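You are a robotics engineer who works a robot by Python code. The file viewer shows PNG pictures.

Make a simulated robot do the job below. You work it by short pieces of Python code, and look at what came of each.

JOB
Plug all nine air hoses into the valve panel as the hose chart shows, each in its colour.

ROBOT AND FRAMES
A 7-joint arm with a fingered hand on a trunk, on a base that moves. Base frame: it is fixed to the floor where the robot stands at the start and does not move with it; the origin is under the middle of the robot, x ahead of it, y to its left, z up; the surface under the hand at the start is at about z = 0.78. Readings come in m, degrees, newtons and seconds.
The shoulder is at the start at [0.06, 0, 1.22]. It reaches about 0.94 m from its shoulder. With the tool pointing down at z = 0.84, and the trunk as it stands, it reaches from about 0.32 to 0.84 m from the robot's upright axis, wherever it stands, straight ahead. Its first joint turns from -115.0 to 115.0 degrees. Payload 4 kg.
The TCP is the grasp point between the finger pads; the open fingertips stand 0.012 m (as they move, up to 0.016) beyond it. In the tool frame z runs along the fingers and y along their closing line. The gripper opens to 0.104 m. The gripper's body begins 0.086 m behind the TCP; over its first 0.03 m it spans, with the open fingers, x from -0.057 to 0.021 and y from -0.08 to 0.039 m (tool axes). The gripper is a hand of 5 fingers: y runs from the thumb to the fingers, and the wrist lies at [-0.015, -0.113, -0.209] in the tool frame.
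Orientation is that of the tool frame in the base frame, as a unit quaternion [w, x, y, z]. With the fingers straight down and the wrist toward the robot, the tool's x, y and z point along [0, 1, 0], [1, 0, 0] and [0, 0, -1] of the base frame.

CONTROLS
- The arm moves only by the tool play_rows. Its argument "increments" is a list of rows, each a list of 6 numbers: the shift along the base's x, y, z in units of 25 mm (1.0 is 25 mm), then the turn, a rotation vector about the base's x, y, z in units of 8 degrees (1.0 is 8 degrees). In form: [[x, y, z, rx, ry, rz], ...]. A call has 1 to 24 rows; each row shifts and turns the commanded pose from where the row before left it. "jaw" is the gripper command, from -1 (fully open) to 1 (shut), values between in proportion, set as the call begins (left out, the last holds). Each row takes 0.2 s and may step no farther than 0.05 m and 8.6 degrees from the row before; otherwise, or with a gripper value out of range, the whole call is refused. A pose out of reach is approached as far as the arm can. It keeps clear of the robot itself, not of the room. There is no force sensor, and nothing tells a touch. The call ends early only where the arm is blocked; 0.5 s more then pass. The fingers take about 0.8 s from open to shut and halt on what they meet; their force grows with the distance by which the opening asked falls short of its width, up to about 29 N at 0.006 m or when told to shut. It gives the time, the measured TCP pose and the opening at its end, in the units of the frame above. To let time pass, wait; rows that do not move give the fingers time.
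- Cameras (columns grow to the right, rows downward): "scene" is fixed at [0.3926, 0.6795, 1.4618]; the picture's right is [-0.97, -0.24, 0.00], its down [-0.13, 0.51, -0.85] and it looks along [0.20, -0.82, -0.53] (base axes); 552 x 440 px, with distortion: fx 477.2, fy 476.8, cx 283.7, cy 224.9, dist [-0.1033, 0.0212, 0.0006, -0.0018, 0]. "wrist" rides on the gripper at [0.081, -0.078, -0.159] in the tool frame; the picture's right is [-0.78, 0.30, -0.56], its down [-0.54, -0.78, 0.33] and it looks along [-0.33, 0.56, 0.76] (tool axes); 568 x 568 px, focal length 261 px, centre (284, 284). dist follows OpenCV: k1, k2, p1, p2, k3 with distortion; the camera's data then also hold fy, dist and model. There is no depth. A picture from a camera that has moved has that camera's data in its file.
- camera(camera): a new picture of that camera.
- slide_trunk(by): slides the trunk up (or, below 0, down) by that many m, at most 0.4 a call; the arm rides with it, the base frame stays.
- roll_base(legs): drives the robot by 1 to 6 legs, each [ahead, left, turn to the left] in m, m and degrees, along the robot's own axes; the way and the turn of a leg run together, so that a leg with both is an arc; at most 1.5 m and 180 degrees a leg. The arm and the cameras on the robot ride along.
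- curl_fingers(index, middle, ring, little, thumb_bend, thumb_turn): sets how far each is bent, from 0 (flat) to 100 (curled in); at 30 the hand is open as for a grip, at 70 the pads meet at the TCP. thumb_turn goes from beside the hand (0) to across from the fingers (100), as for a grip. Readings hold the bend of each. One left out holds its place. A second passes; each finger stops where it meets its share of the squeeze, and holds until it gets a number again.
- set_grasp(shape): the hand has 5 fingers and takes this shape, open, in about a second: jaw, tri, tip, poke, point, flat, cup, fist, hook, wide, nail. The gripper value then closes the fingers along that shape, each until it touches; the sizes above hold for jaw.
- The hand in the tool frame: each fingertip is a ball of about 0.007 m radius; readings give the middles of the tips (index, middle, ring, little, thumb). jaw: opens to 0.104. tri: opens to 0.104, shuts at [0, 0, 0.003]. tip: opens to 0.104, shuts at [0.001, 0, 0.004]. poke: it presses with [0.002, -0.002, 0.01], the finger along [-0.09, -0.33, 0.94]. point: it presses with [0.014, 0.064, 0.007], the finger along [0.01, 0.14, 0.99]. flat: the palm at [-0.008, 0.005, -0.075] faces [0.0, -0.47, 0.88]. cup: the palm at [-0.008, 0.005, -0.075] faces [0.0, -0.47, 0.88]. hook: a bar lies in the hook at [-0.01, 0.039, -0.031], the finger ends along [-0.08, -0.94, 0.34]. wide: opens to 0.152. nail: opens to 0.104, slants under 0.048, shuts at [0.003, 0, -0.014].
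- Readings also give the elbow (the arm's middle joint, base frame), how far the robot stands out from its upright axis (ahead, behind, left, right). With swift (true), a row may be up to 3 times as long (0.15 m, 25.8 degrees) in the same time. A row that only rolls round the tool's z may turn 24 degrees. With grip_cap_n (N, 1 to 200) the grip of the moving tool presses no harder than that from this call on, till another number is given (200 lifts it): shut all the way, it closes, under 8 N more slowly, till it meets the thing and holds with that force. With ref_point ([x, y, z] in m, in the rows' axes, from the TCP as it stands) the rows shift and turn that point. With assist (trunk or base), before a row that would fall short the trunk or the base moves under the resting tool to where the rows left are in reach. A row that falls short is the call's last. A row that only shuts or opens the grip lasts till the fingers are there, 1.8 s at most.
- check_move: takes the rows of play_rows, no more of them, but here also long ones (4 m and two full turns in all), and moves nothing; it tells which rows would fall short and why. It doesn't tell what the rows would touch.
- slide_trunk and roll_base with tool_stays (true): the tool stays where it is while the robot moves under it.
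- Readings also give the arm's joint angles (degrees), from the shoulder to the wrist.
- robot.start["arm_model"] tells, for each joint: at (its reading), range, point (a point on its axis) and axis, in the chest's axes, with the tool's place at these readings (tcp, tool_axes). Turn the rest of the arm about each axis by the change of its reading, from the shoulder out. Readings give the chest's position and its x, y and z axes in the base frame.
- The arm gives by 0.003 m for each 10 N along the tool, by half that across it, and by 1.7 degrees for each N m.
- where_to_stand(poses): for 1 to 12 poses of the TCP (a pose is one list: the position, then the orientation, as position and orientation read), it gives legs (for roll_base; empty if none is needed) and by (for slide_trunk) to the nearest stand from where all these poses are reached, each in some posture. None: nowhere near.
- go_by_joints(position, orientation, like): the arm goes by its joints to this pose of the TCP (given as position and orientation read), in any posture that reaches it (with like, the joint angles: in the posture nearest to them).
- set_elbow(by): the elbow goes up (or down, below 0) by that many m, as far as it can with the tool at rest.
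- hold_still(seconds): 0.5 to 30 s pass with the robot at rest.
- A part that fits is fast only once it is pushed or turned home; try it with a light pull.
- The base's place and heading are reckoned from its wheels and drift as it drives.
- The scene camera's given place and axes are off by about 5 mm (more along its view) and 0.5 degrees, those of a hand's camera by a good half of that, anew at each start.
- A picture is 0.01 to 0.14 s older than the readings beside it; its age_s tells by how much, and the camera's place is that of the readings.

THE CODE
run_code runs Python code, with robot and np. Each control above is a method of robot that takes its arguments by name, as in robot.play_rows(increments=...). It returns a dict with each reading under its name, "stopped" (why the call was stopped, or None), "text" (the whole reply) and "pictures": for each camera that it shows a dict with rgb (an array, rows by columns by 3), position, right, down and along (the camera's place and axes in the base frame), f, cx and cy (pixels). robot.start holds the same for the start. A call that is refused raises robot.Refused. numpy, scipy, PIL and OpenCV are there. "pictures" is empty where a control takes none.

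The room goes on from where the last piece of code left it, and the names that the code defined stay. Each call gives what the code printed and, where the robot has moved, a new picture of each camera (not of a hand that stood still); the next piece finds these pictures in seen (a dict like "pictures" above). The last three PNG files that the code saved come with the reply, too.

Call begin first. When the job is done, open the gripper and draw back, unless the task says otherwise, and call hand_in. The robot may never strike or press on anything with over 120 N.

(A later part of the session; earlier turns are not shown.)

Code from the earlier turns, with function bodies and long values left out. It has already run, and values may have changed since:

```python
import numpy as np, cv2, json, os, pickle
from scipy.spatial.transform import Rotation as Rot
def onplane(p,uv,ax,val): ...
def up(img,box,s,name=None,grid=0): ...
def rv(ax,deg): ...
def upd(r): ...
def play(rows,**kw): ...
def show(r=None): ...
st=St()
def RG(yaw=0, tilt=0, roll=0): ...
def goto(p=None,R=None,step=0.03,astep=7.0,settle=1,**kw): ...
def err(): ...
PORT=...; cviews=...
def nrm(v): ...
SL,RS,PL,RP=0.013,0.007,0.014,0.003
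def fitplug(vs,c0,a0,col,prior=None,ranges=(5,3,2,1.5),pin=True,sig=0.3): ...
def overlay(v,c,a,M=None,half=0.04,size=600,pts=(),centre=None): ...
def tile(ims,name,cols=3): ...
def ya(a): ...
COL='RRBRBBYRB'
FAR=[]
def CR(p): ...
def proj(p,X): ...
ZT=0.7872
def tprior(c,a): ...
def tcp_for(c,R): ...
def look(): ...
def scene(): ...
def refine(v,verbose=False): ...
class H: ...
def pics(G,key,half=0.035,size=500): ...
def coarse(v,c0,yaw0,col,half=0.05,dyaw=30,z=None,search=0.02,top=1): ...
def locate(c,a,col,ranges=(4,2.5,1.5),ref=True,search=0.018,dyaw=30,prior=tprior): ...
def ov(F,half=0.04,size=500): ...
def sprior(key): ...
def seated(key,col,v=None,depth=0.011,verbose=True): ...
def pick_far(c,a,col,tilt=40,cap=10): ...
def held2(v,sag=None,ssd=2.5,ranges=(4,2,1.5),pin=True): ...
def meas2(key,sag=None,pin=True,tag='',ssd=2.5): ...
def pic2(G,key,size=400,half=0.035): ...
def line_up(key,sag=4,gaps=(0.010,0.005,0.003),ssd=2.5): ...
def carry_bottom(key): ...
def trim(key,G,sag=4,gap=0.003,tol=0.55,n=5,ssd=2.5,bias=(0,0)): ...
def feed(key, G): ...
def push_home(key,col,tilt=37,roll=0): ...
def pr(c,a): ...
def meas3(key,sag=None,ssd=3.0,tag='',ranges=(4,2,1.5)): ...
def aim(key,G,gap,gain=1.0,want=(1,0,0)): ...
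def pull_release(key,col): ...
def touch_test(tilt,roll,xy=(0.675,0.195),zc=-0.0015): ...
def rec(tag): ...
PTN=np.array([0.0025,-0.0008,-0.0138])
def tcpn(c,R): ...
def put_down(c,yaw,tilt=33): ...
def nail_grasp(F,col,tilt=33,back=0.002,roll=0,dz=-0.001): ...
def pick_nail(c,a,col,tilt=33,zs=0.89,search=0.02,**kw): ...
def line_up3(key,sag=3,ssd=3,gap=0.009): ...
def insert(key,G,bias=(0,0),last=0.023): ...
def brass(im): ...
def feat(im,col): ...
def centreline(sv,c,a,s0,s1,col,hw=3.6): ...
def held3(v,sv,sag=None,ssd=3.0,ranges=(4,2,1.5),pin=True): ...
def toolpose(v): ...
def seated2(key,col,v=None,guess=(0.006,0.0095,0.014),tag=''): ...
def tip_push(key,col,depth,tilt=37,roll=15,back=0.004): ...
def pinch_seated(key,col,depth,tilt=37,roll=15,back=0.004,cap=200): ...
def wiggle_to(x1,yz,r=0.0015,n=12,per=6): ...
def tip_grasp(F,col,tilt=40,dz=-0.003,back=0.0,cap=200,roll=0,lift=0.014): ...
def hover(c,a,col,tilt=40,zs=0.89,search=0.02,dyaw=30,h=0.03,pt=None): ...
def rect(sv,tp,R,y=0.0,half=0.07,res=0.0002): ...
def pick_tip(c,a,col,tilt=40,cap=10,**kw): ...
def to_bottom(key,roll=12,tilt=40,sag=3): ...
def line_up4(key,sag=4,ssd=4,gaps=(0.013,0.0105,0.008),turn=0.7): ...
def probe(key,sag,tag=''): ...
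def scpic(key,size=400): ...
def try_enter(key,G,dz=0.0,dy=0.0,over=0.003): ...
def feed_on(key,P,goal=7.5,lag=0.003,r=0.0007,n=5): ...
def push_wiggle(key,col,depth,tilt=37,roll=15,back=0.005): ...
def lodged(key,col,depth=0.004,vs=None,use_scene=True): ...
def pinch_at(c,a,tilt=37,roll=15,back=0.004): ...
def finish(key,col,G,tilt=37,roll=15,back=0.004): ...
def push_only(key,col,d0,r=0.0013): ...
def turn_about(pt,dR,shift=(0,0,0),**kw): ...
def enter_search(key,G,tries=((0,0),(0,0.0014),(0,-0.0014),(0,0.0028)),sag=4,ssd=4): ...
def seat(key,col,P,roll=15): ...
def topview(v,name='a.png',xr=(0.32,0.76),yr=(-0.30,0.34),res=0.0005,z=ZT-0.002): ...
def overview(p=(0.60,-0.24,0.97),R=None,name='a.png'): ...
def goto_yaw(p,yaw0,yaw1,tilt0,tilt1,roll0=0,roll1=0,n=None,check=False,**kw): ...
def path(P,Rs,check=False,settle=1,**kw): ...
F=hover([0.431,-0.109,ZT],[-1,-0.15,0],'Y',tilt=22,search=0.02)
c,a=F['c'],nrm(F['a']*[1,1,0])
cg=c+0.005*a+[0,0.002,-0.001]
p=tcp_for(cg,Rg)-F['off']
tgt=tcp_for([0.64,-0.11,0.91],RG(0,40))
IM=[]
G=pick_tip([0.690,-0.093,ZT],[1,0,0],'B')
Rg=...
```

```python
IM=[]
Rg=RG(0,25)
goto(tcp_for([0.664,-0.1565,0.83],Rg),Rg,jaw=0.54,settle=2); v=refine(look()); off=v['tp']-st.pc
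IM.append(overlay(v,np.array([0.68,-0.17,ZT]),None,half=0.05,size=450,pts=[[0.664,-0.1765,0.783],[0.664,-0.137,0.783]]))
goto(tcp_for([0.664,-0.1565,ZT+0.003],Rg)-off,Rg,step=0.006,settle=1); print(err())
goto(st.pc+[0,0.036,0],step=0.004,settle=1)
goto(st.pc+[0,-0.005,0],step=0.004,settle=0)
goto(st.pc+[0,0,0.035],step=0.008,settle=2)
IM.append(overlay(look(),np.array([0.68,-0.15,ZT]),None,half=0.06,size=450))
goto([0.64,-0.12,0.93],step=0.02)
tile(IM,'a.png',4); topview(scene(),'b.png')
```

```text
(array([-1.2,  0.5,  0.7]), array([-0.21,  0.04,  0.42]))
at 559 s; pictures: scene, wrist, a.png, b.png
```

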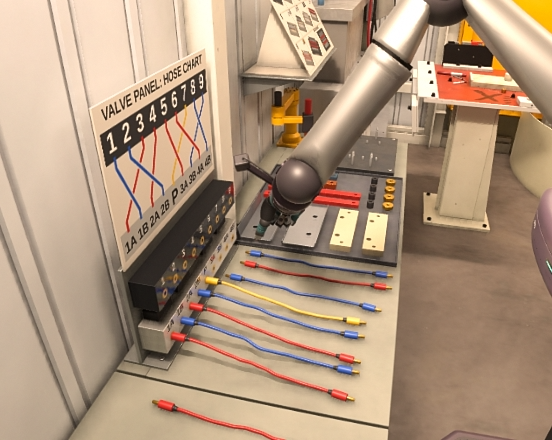

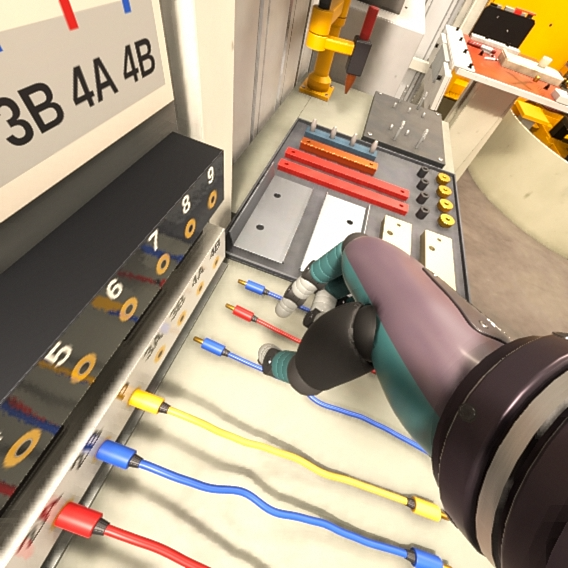

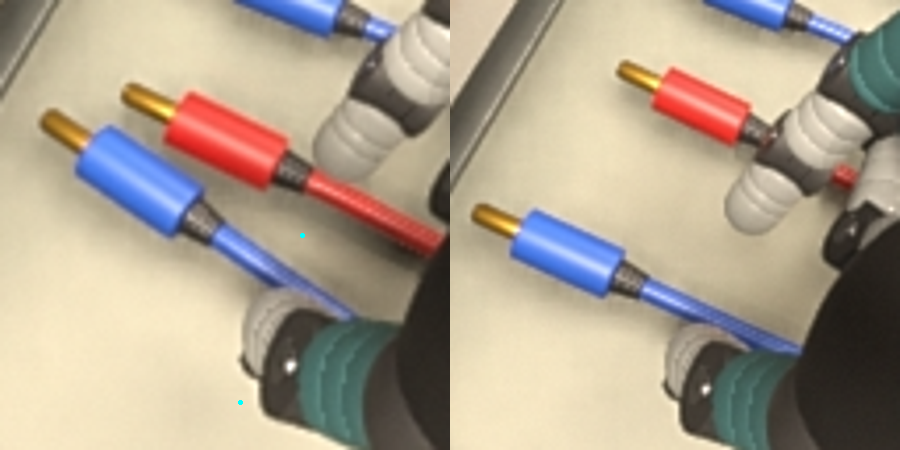

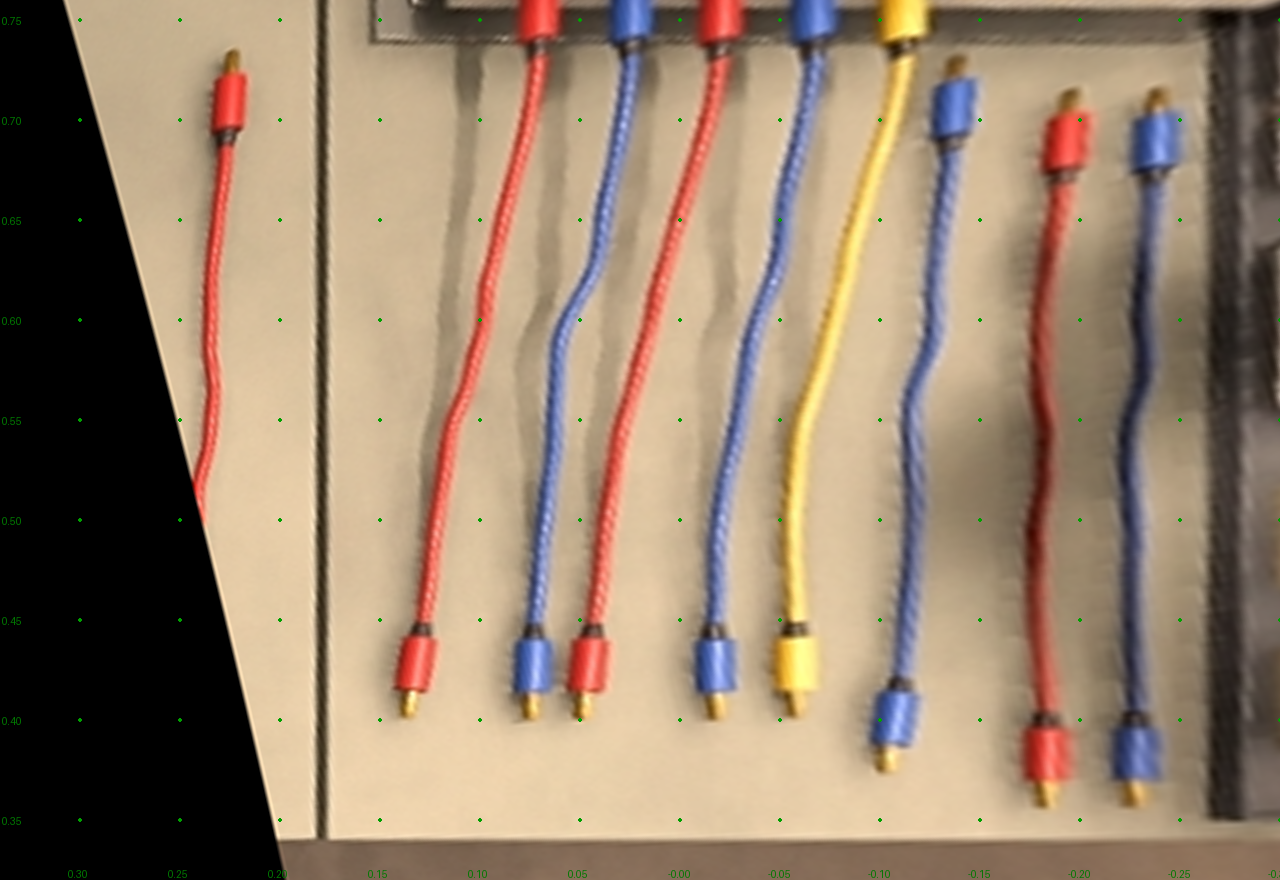

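```python
IM=[]
Rg=RG(0,10)
goto(tcp_for([0.45,-0.108,0.86],Rg),Rg,jaw=0.54,settle=1); show()
goto(tcp_for([0.45,-0.108,ZT+0.003],Rg),Rg,step=0.008,settle=1); print(err())
goto(st.pc+[0,-0.046,0],step=0.004,settle=1); goto(st.pc+[0,0.005,0],step=0.004,settle=0)
goto(st.pc+[0,0,0.13],step=0.02,settle=0)
goto([0.66,0.225,0.92],RG(0,23),settle=0); topview(scene(),'b.png')
r=upd(robot.set_grasp(shape='nail')); play([[0]*6]*3,jaw=0.55)
F=hover([0.709,0.225,ZT],[1,-0.08,0],'R',tilt=23,pt=PTN)
if F['ok']:
    G=nail_grasp(F,'R',23,back=0.003,dz=-0.0015); IM.append(ov(G,size=400))
tile(IM,'a.png',4)
```

```text
{'t': 561.2, 'position': [0.4459, -0.1067, 0.8651], 'orientation': [0.003, 0.996, 0.001, 0.084], 'grip_width': 0.0261, 'bend': [61.0, 93.0, 95.0, 96.0, 60.0, 100.0], 'joint angles': [14.3, 57.7, 16.6, 116.7, 81.2, -50.5, 1.9], 'elbow': [0.346, -0.0732, 1.4044]}
(array([-2. ,  0.8,  1.9]), array([-0.35,  0.37,  0.08]))
locate 0.79 [0.7066 0.2277 0.7871] [-4.2  0. ] [46] 0.21 off [-0.7 -0.5  0.6]
grasp: touch [-1.8 -1.1 10.6] w 0.0 ct [  6.8  -2.2 -11.3] ang [-10.2 -12.4] [31] 0.26 tips [  5.3   1.1 -15.4] [ -0.6  -7.4 -15.8]
at 587 s; pictures: scene, wrist, b.png, a.png
```

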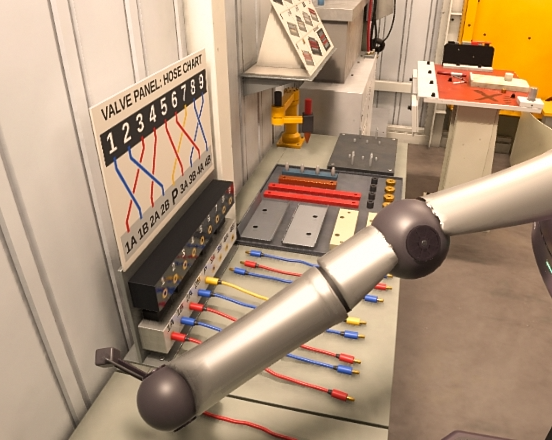

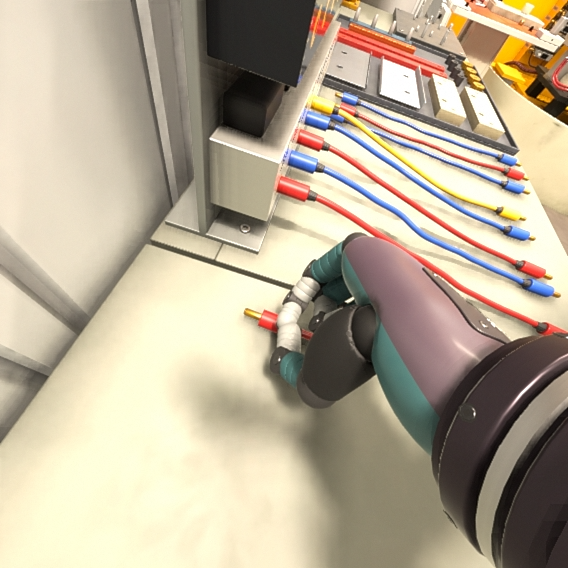

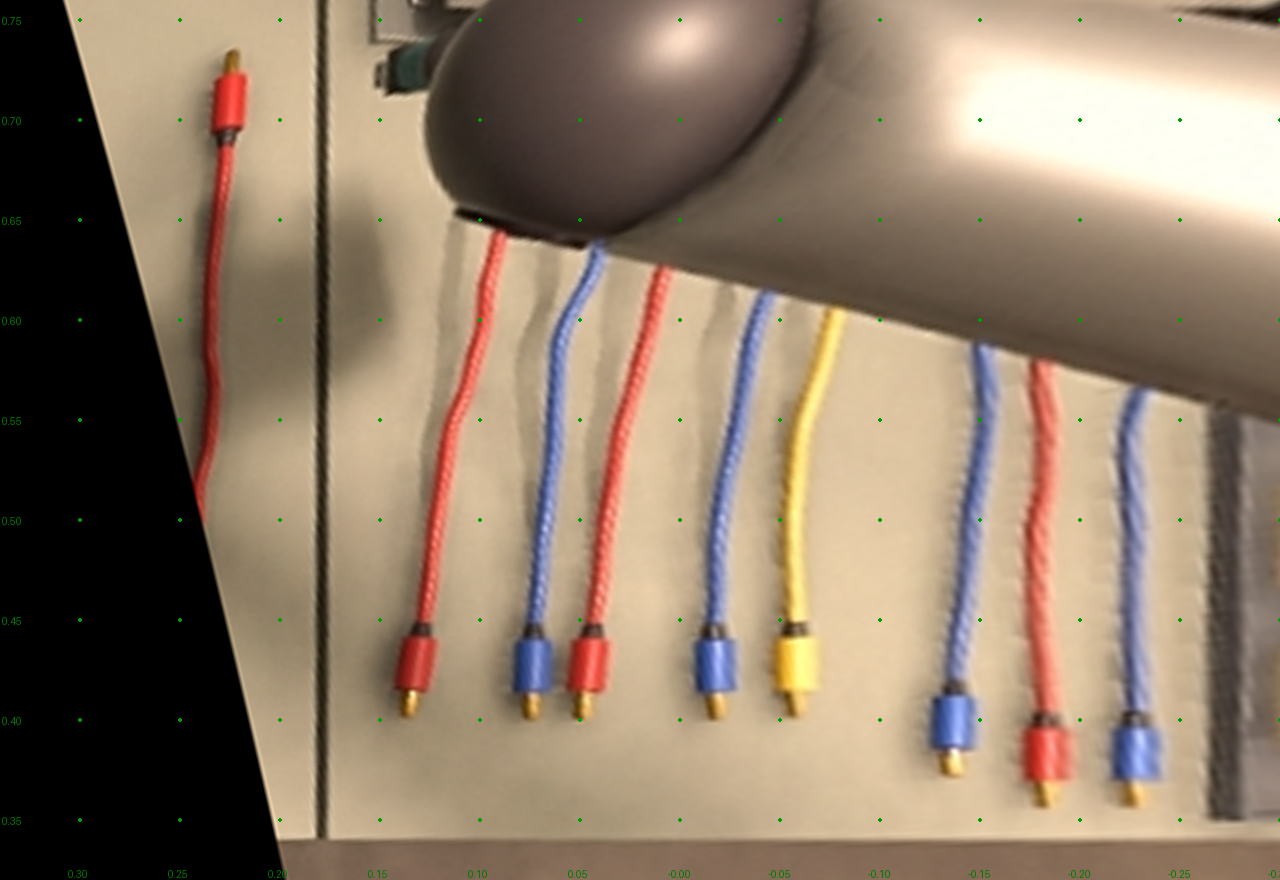

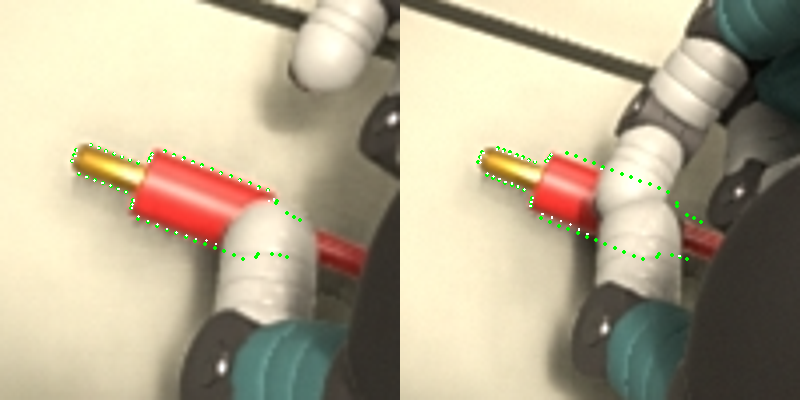

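```python
lib22=r'''
def nail_grasp(F,col,tilt=23,back=0.003,roll=0,dz=-0.0015,jaw=0.44,dy=0.0):
    c,a=F['c'],nrm(F['a']*[1,1,0]); Rg=RG(ya(a)[0],tilt,roll)
    p=c-back*a-Rg@np.array([0.0022,dy,-0.0142])-F['off']
    goto(p+[0,0,0.020],Rg,step=0.01,settle=1,jaw=jaw); goto(p+[0,0,0.005],Rg,step=0.005,settle=2); v=look(); e=(v['tp']-st.pc-F['off'])*1000
    IM.append(overlay(v,c,a,size=400))
    if e[2]>2.5:
        print('descent blocked',e); goto(p+[0,0,0.03],step=0.01); return dict(ok=False)
    goto(p+[0,0,dz],Rg,step=0.004,settle=2); e=(look()['tp']-st.pc-F['off'])*1000
    play([[0]*6],jaw=1,grip_cap_n=5); play([[0]*6]*1); play([[0]*6]*4,grip_cap_n=200)
    H.col=col; H.ct=np.array([0.002,-0.0015,-0.0158])+back*(Rg.T@a); H.at=Rg.T@a; H.at0=H.at.copy(); H.tms=[]
    goto(st.pc+[0,0,0.015],step=0.007,settle=2)
    v=look(); H.tm=(v['tips'][0]+v['tips'][4])/2; G=held2(v,0,3,ranges=(5,3,1.5))
    G['ok']=G['n'][0]>=28 and st.r['grip_width']>0.003; IM.append(ov(G,size=400))
    print('grasp: touch',e.round(1),'w',st.r['grip_width'],'ct',(G['ct']*1000).round(1),'ang',ya(G['a']),G['n'],round(G['rms'],2),'tips',v['tips'][0]*1000,v['tips'][4]*1000,G['ok'])
    if G['ok']: H.ct,H.at=G['ct'],G['at']
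    return G
'''
open('lib22.py','w').write(lib22); exec(lib22)
IM=[]
goto(st.pc+[0,0,0.015],jaw=0.44,settle=3)
F=hover([0.707,0.227,ZT],[1,-0.08,0],'R',tilt=23,pt=PTN)
if F['ok']: G=nail_grasp(F,'R')
tile(IM,'a.png',4)
```

```text
locate 0.94 [0.7067 0.2161 0.7871] [-4.2  0. ] [54] 0.18 off [-3.4 -2.8 11.4]
grasp: touch [-0.1  0.7  1.1] w 0.004 ct [  5.4  -3.2 -12. ] ang [-4.4 -1.5] [43] 0.17 tips [  2.7   7.5 -11.9] [  2.6 -13.9 -15.7] True
at 599 s; pictures: scene, wrist, a.png
```

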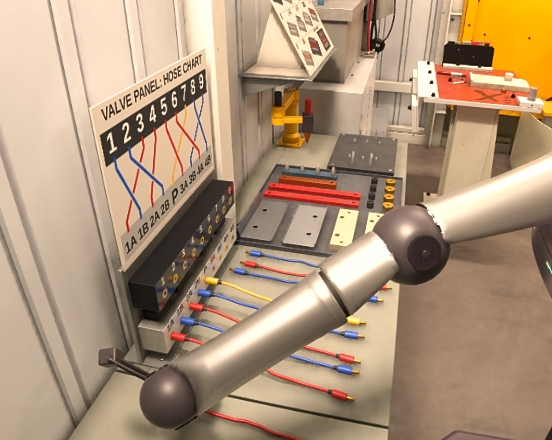

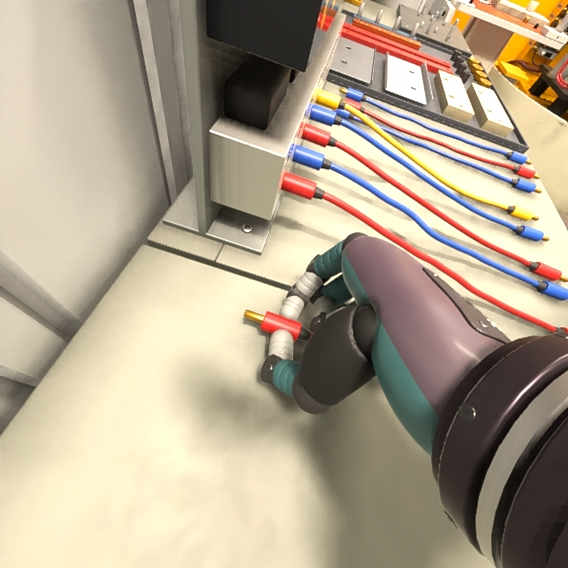

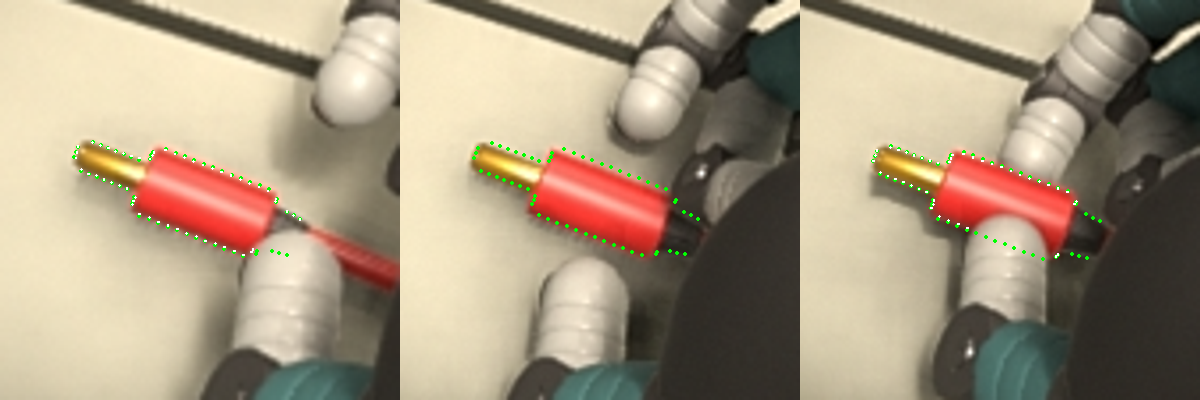

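```python
lib23=r'''
def sync(v=None):
    v=v or refine(look()); d=v['tp']-st.pc; dr=Rot.from_matrix(v['tR']@st.Rc.T).as_rotvec()*180/np.pi
    print('sync',(d*1000).round(1),dr.round(2)); st.pc=v['tp'].copy(); st.Rc=v['tR'].copy()
'''
open('lib23.py','w').write(lib23); exec(lib23)
sync()
goto([0.68,0.22,0.95],RG(0,23),step=0.015,settle=0)
goto([0.66,0.20,1.10],RG(0,12),step=0.015,settle=4); show()
H.tms=[]; G=meas3(('b',5),4,6,ranges=(6,4,2,1.5)); IM=pics(G,('b',5),size=500); tile(IM,'a.png')
```

```text
sync [-3.4 -1.7 11.8] [-0.18  0.17  0.21]
{'t': 604.8, 'position': [0.6595, 0.1989, 1.1004], 'orientation': [0.0, 0.994, 0.0, 0.105], 'grip_width': 0.004, 'bend': [75.0, 100.0, 100.0, 100.0, 50.0, 100.0], 'joint angles': [-15.0, 60.2, 35.5, 52.6, 115.0, -94.5, -39.1], 'elbow': [0.3542, 0.0786, 1.3953]}
 tip-port [-53.2 295.5 268.6] ang [ -3.  -17.4] | wrist only [-53.2 295.5 268.6] [ -3.  -17.4] sag -6.5 [44, []] rms 0.27 rings 0 ct [  4.5  -2.9 -11. ] w 0.004
at 605 s; pictures: scene, wrist, a.png
```

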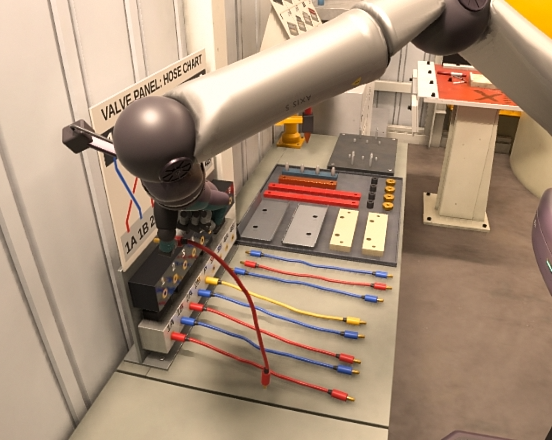

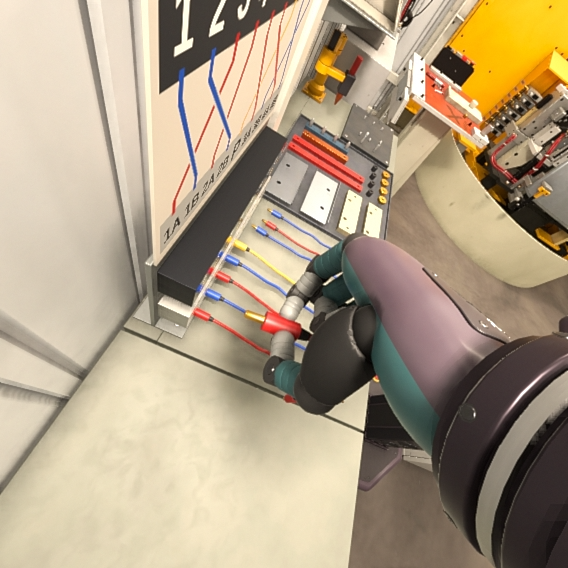

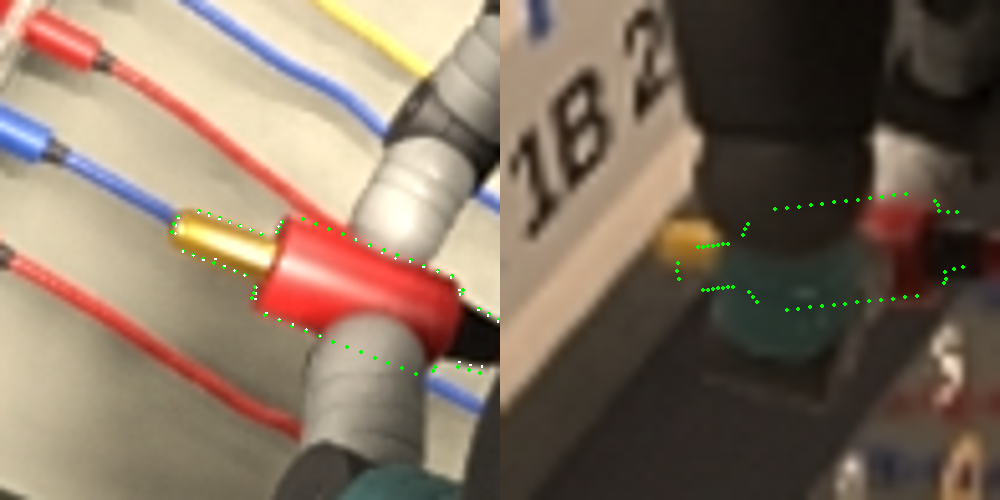

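```python
sv=scene(); print('tail',onplane(sv,(266,386),1,0.20),onplane(sv,(266,386),1,0.21))
goto([0.60,0.05,1.10],RG(0,12),step=0.015,settle=0)
goto([0.545,-0.097,1.09],RG(0,15),step=0.012,settle=6); show()
sv=scene(); up(sv,(180,120,420,360),4,'a.png',grid=20)
```

```text
tail [0.5384 0.2    0.8564] [0.5353 0.21   0.8692]
{'t': 614.1, 'position': [0.5448, -0.0963, 1.0891], 'orientation': [-0.002, 0.991, 0.0, 0.131], 'grip_width': 0.004, 'bend': [75.0, 100.0, 100.0, 100.0, 50.0, 100.0], 'joint angles': [24.6, 31.6, 33.8, 106.2, 110.3, -60.2, -36.0], 'elbow': [0.2243, -0.0749, 1.5197]}
at 614 s; pictures: scene, wrist, a.png
```

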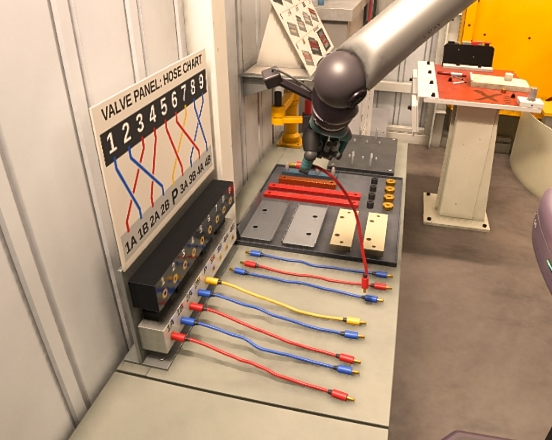

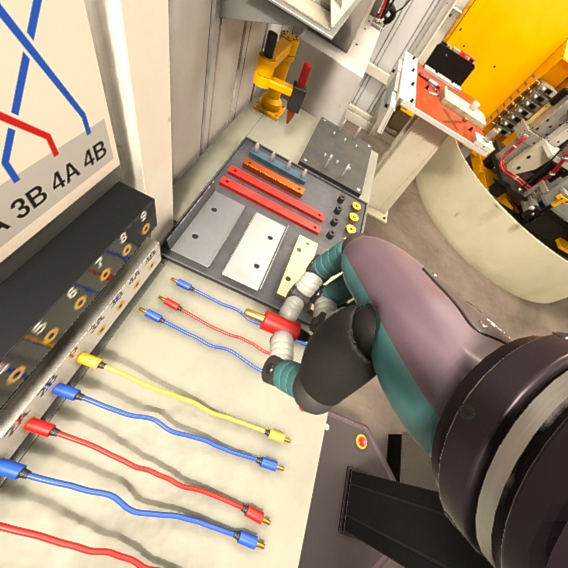

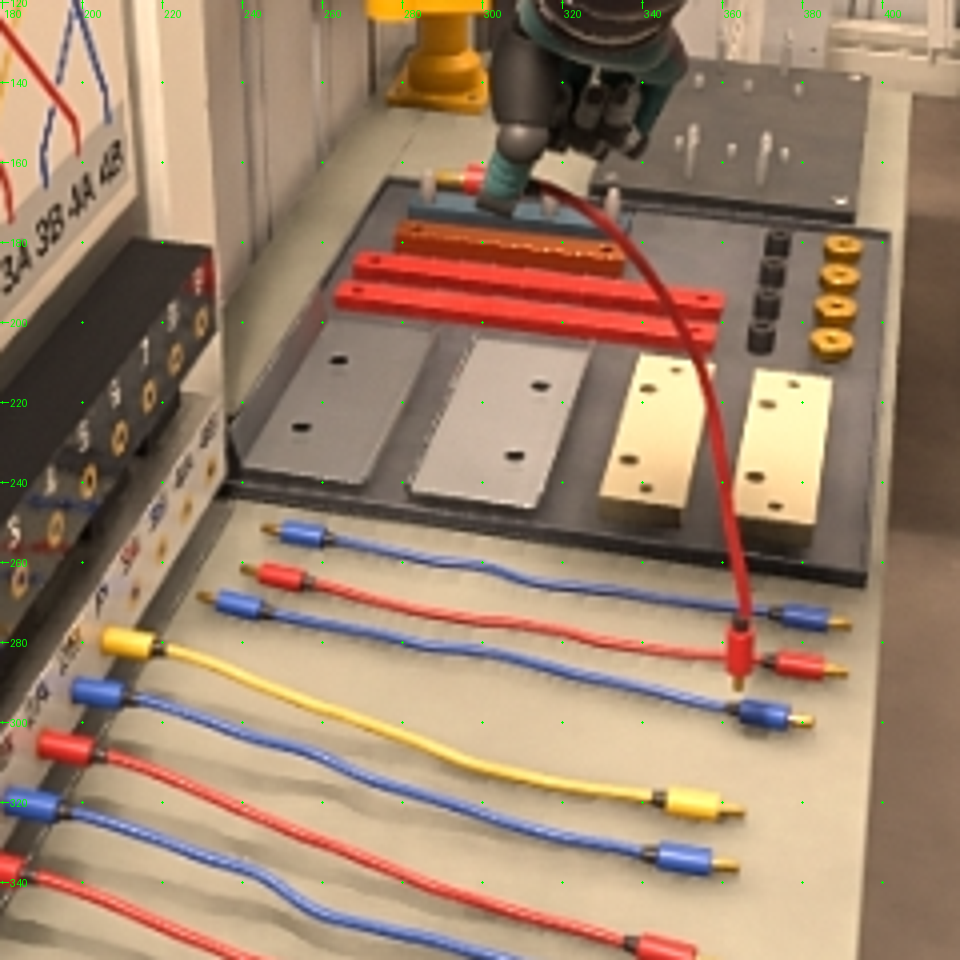

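```python
key=('b',5)
for p,tl in (([0.53,-0.097,1.045],15),([0.585,-0.097,1.02],18),([0.64,-0.097,0.975],20),([0.68,-0.097,0.915],22)):
    goto(p,RG(0,tl),step=0.01,settle=0)
Ri=RG(0,21,22); goto(PORT[key]+[-0.05,0,0.02]-Ri@H.ct,Ri,step=0.008,astep=4,settle=3)
up(scene(),(180,180,420,360),4,'b.png')
```

```text
at 627 s; pictures: scene, wrist, b.png
```

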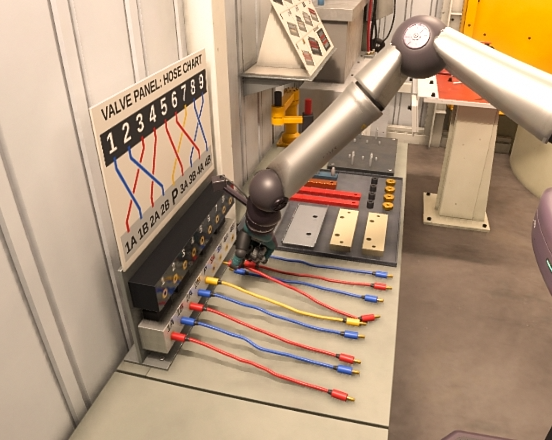

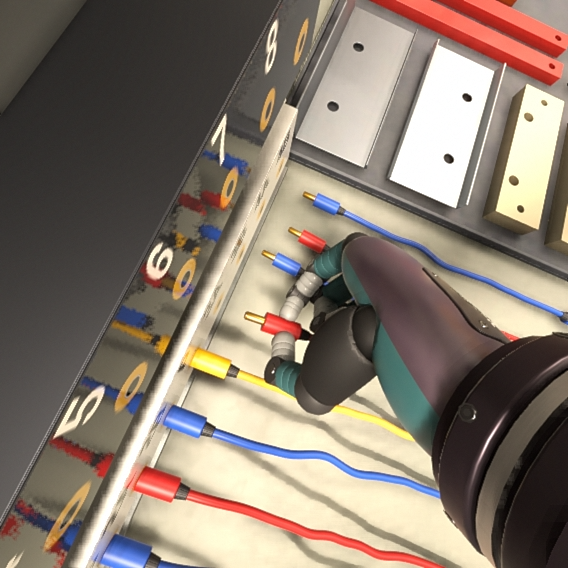

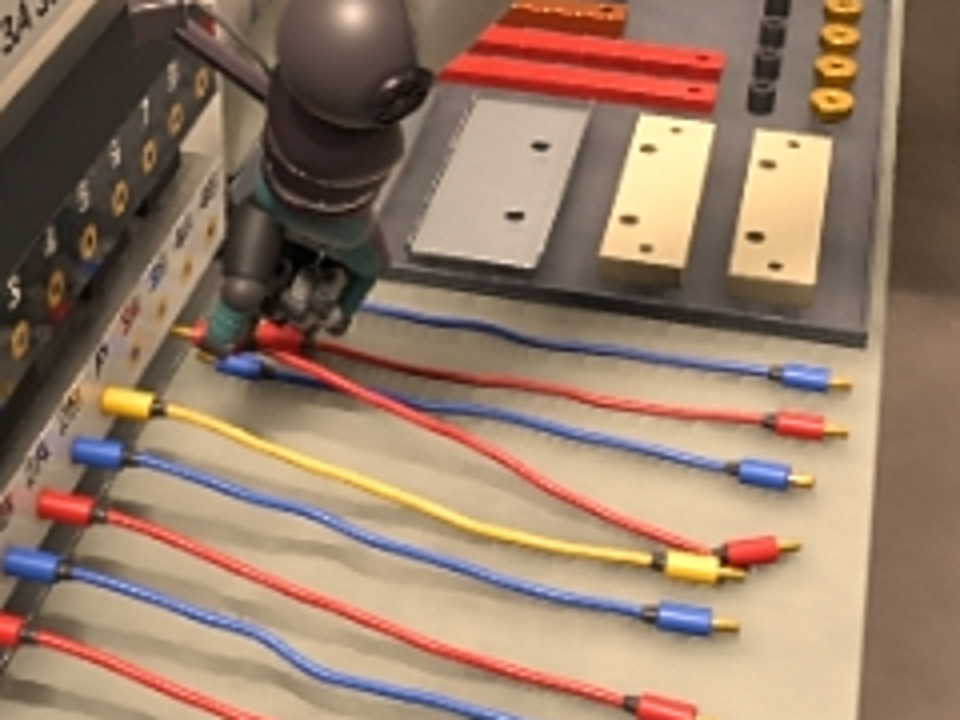

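```python
lib24=r'''
RIM=[True]; RB=[0.0,0.0]
def edge_samples(v,c,a,pin=True):
    S=[]; e=np.array(v['position'])-c; sc_=e@a
    for s in np.linspace(-0.011,0.011,12):
        for sd in (1,-1): S.append(('sl',s,RS,'side',sd))
    if pin:
        hid=max(0,-(sc_-SL)/np.linalg.norm(e-sc_*a))*0.0065
        for s in np.linspace(SL+0.0018+hid,SL+PL-0.002,7):
            for sd in (1,-1): S.append(('pin',s,RP,'side',sd))
        for ph in (-25,0,25): S.append(('pin',SL+PL,RP*0.85,'front',ph))
    for ph in (-55,-45,-36,36,45,55): S.append(('sl',SL,RS*0.95,'front',ph))
    for ph in (-58,-50,50,58): S.append(('sl',-SL,RS*0.95,'back',ph))
    for s in (-0.016,-0.0175,-0.019):
        for sd in (1,-1): S.append(('boot',s,0.0045-(-s-0.013)/8,'side',sd))
    if RIM[0] and v['f']<400:
        if pin:
            for w in (-0.0015,-0.0005,0.0005,0.0015): S.append(('sl',SL+RB[0],RP,'rimf',w))
        for w in (-0.0025,-0.0012,0.0,0.0012,0.0025): S.append(('sl',-SL+RB[1],0.0045,'rimb',w))
    return S
def edge_points(v,c,a,S):
    e=np.array(v['position'])-c; ea=e@a; ep=e-ea*a; D=np.linalg.norm(ep); u=ep/D; w=np.cross(a,u)
    s=np.array([q[1] for q in S]); r=np.array([q[2] for q in S]); k=np.array([q[4] for q in S],float)
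    side=np.array([q[3]=='side' for q in S]); sg=np.array([1. if q[3] in('front','rimf') else -1. for q in S]); rim=np.array([q[3][:3]=='rim' for q in S])
    near=np.where(sg*(ea-s)<0,1.,-1.); ph=np.radians(k)
    r=np.where(rim&(near>0),RS*0.95,r); ph=np.where(rim,np.arcsin(np.clip(k/r,-1,1)),ph); near=np.where(rim,1.,near)
    cu=np.where(side,r/D,near*np.cos(ph)); cw=np.where(side,k*np.sqrt(1-(r/D)**2),np.sin(ph))
    n=cu[:,None]*u+cw[:,None]*w; X=c+s[:,None]*a+r[:,None]*n
    T=np.where(side[:,None],a,cu[:,None]*w-cw[:,None]*u); O=np.where(side[:,None],n,sg[:,None]*a)
    N=len(S); U=proj(v,np.vstack([X,X+1e-4*T,X+1e-4*O])); uv=U[:N]; t=U[N:2*N]-uv; o=U[2*N:]-uv
    n=np.c_[t[:,1],-t[:,0]]; n/=np.linalg.norm(n,axis=1)[:,None]+1e-12; n*=np.sign((n*o).sum(1))[:,None]
    return uv,n
'''
open('lib24.py','w').write(lib24); exec(lib24)
res_={}
for vi in (1,2,4,5,6,7,13):
    v=cviews[vi]
    for i in range(9):
        c,a=FAR[i]['c'],FAR[i]['a']; D=np.linalg.norm(c-v['position'])
        if D>0.27 or COL[i]=='Y': continue
        F=fitplug([v],c,a,COL[i],prior=tprior,ranges=(2,1.5))
        if F['n'][0]<55: continue
        m=F['M'][0]; uv,_=edge_points(v,F['c'],F['a'],[e[0] for e in m]); rr=((np.array([e[1] for e in m])-uv)*np.array([e[2] for e in m])).sum(1)*D/261*1000
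        k_=np.array([e[0][0]+e[0][3] for e in m]); va=np.degrees(np.arcsin((v['position']-c)@a/D))
        def pr(c_,a_): return [((c_-F['c'])@nrm(v['position']-F['c']))/0.0008]
        out=[]
        for p0 in (-6,6):
            ax=np.cross(a,v['position']-c); G=fitplug([v],F['c'],rv(ax,p0)@F['a'],COL[i],prior=pr,ranges=(3,2,1.5)); out.append(round(float(np.degrees(np.arcsin((v['position']-c)@G['a']/D))-va),1))
        print(vi,i+1,COL[i],'D %.2f view %.0f'%(D,va),{kk:round(float(np.mean(rr[k_==kk])),2) for kk in ('slfront','slback','slrimf','slrimb','pinfront') if (k_==kk).any()},'pitch err',out)
```

```text
4 1 R D 0.26 view -12 {'slfront': -0.22, 'slback': -0.27, 'slrimf': -0.37, 'slrimb': -0.3, 'pinfront': -0.27} pitch err [-0.7, -0.7]
5 1 R D 0.27 view -25 {'slfront': -0.22, 'slback': -0.2, 'slrimf': -0.04, 'slrimb': -0.14, 'pinfront': -0.7} pitch err [-1.8, -1.9]
5 2 R D 0.26 view -24 {'slfront': -0.36, 'slback': -0.24, 'slrimf': 0.26, 'slrimb': -0.3, 'pinfront': -0.48} pitch err [-2.4, -2.3]
5 3 B D 0.26 view -23 {'slfront': -0.39, 'slback': -0.12, 'slrimf': 0.03, 'slrimb': -0.57, 'pinfront': -0.67} pitch err [-3.0, -2.9]
6 3 B D 0.27 view -17 {'slfront': -0.3, 'slback': -0.51, 'slrimf': 0.01, 'slrimb': -0.03, 'pinfront': -0.58} pitch err [-1.9, -1.8]
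6 4 R D 0.26 view -16 {'slfront': -0.18, 'slback': -0.3, 'slrimf': 0.07, 'slrimb': -0.04, 'pinfront': -0.51} pitch err [-1.2, -1.2]
6 5 B D 0.26 view -17 {'slfront': -0.27, 'slback': -0.09, 'slrimf': 0.12, 'slrimb': -0.34, 'pinfront': -0.54} pitch err [-2.3, -2.2]
at 627 s; pictures: none, as the robot has not moved
```

```python
lib24=lib24.replace("S.append(('pin',SL+PL,RP*0.85,'front',ph))","S.append(('pin',SL+PL-0.0004,RP*0.85,'front',ph))").replace("S.append(('sl',SL,RS*0.95,'front',ph))","S.append(('sl',SL-0.00012,RS*0.95,'front',ph))").replace("S.append(('sl',-SL,RS*0.95,'back',ph))","S.append(('sl',-SL+0.00012,RS*0.95,'back',ph))")
open('lib24.py','w').write(lib24); exec(lib24)
for vi,i in ((4,0),(5,0),(5,1),(5,2),(6,2),(6,3),(6,4)):
    v=cviews[vi]; c,a=FAR[i]['c'],FAR[i]['a']; D=np.linalg.norm(c-v['position']); F=fitplug([v],c,a,COL[i],prior=tprior,ranges=(2,1.5)); va=np.degrees(np.arcsin((v['position']-c)@a/D))
    def pr(c_,a_): return [((c_-F['c'])@nrm(v['position']-F['c']))/0.0008]
    G=fitplug([v],F['c'],F['a'],COL[i],prior=pr,ranges=(2,1.5)); print(round(float(np.degrees(np.arcsin((v['position']-c)@G['a']/D))-va),1),end=' ')
print()
IM=[]; H.at=rv([0,1,0],-4)@H.at0; H.at=H.at0*1; H.ct=np.array([0.005,-0.003,-0.013])
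Ri=RG(0,21,22); goto(PORT[key]+[-0.048,0,0]-Ri@H.ct,Ri,step=0.005,settle=0); goto(st.pc+[0.005,0,0],step=0.003,settle=3)
G=line_up4(key,4,4); tile(IM,'a.png',4); print(np.degrees(np.arcsin(st.Rc[0,2])))
```

```text
1.0 -0.9 -1.5 -2.1 -0.6 0.1 -0.9 
A tip-port [-15.3   3.1   1.5] ang [2.6 7.6] | wrist only [-15.1   3.1   1.4] [2.6 6.1] sag 8.2 [57, [(20, -0.2, 0.16, -0.02), (-27, 0.8, 0.22, -0.17)]] rms 0.28 rings 1 ct [  4.8  -3.2 -10.6] w 0.0041
B0 tip-port [-11.9   3.9   6.3] ang [ 9.9 14.8] | wrist only [-11.7   3.9   4.2] [10.  11.3] sag 16.9 [51, [(20, 0.5, 0.12, -0.06), (-27, 0.7, 0.24, -0.17)]] rms 0.30 rings 0 ct [  6.9  -4.  -11.5] w 0.0037
B1 tip-port [-10.5   2.1  -3. ] ang [ 7.5 -6.3] | wrist only [-10.5   2.1  -3. ] [ 7.5 -6.3] sag 4.5 [0, []] rms 9.00 rings 0 ct [  7.   -4.4 -12.4] w 0.0035
9.168078152551322
at 633 s; pictures: scene, wrist, a.png
```

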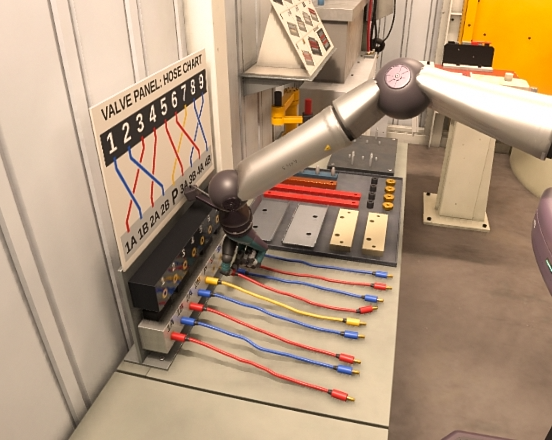

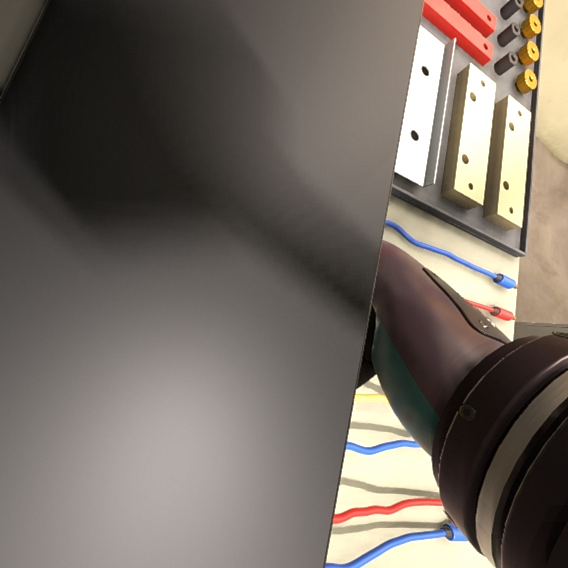

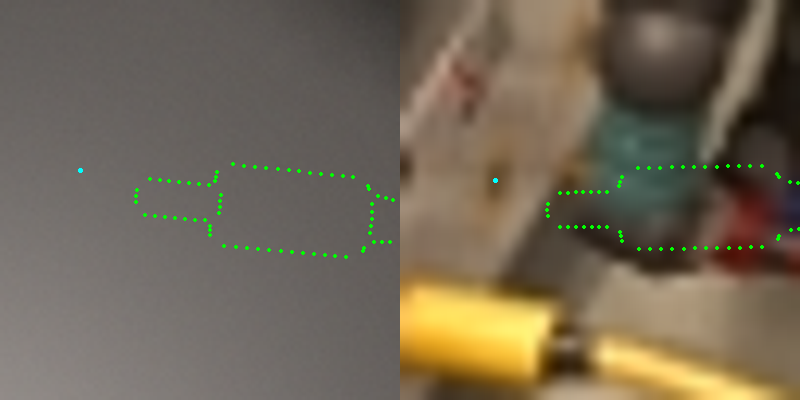

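```python
print(err(),st.r['fingertips'])
Ri=RG(0,22,15); goto(st.pc+[-0.022,0,0.005],step=0.005,settle=0); goto(st.pc,Ri,astep=4,settle=3)
H.tms=[]; H.at=rv([0,1,0],15)@H.at0; H.ct=np.array([0.006,-0.0035,-0.012])
G=meas3(key,15,8,ranges=(8,5,3,1.5)); tile(pics(G,key,size=700,half=0.045),'a.png'); print(G['v']['tips'][[0,4]],H.at0,G['at'])
```

```text
(array([1.4, 0.1, 0.1]), array([ 0.07, -0.01, -0.15])) [[0.0076, 0.0068, -0.0118], [-0.0075, -0.003, -0.0593], [-0.0253, -0.0042, -0.0648], [-0.0363, -0.0063, -0.0716], [0.0044, -0.0142, -0.014]]
 tip-port [-36.8  -4.6   4. ] ang [-8.2  4.5] | wrist only [-36.8  -4.3   6.3] [-7.8  6.6] sag 7.8 [57, [(20, -0.9, 0.2, 0.16), (-27, 0.2, 0.19, 0.07)]] rms 0.25 rings 7 ct [ 6.  -1.9 -9.3] w 0.0038
[[ 0.0038  0.008  -0.0126]
 [ 0.0036 -0.0135 -0.0143]] [0.9205 0.0001 0.3907] [0.9582 0.1167 0.2612]
at 636 s; pictures: scene, wrist, a.png
```

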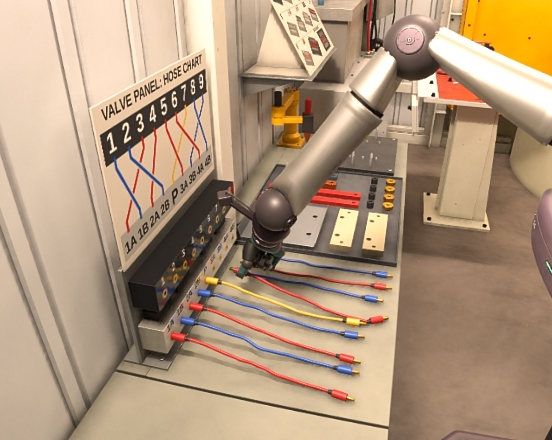

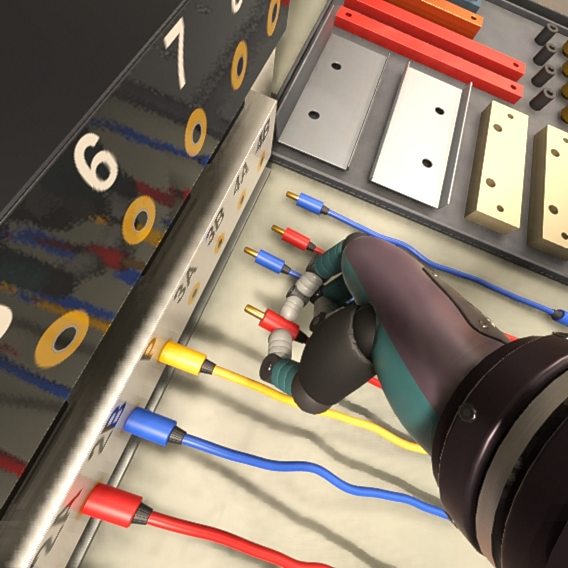

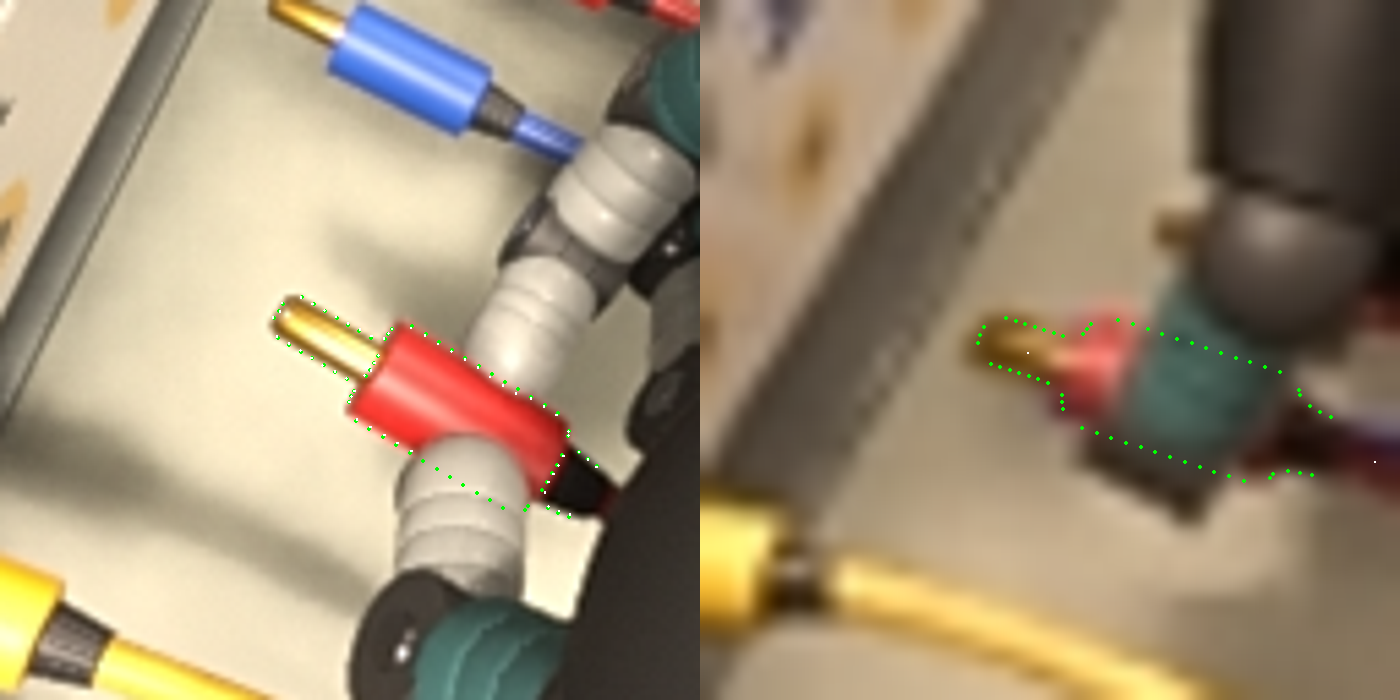

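```python
IM=[]
Rg=RG(3,22); c=np.array([0.688,-0.099,ZT])
goto(c+[0,0,0.025]-Rg@H.ct,Rg,step=0.008,settle=0)
goto(c+[0,0,0.002]-Rg@H.ct,Rg,step=0.004,settle=3); print(err())
play([[0]*6]*2,jaw=0.7); play([[0]*6]*4,jaw=0.47)
goto(st.pc+[0,0,0.02],step=0.006,settle=0); goto([0.66,-0.12,0.92],RG(0,35),step=0.012)
r=upd(robot.set_grasp(shape='tip')); play([[0]*6]*3,jaw=0.54); sync()
topview(scene(),'b.png')
F=hover([0.688,-0.099,ZT],[1,0,0],'R'); tile(IM,'a.png')
```

```text
(array([-0.2,  0.1,  0.2]), array([ 0.12,  0.21, -0.06]))
sync [-0.1  0.1 -0.1] [0.13 0.18 0.05]
locate 0.93 [ 0.6873 -0.1032  0.7871] [-3.4  0. ] [57] 0.15 off [0.1 0.1 0.2]
at 652 s; pictures: scene, wrist, b.png, a.png
```

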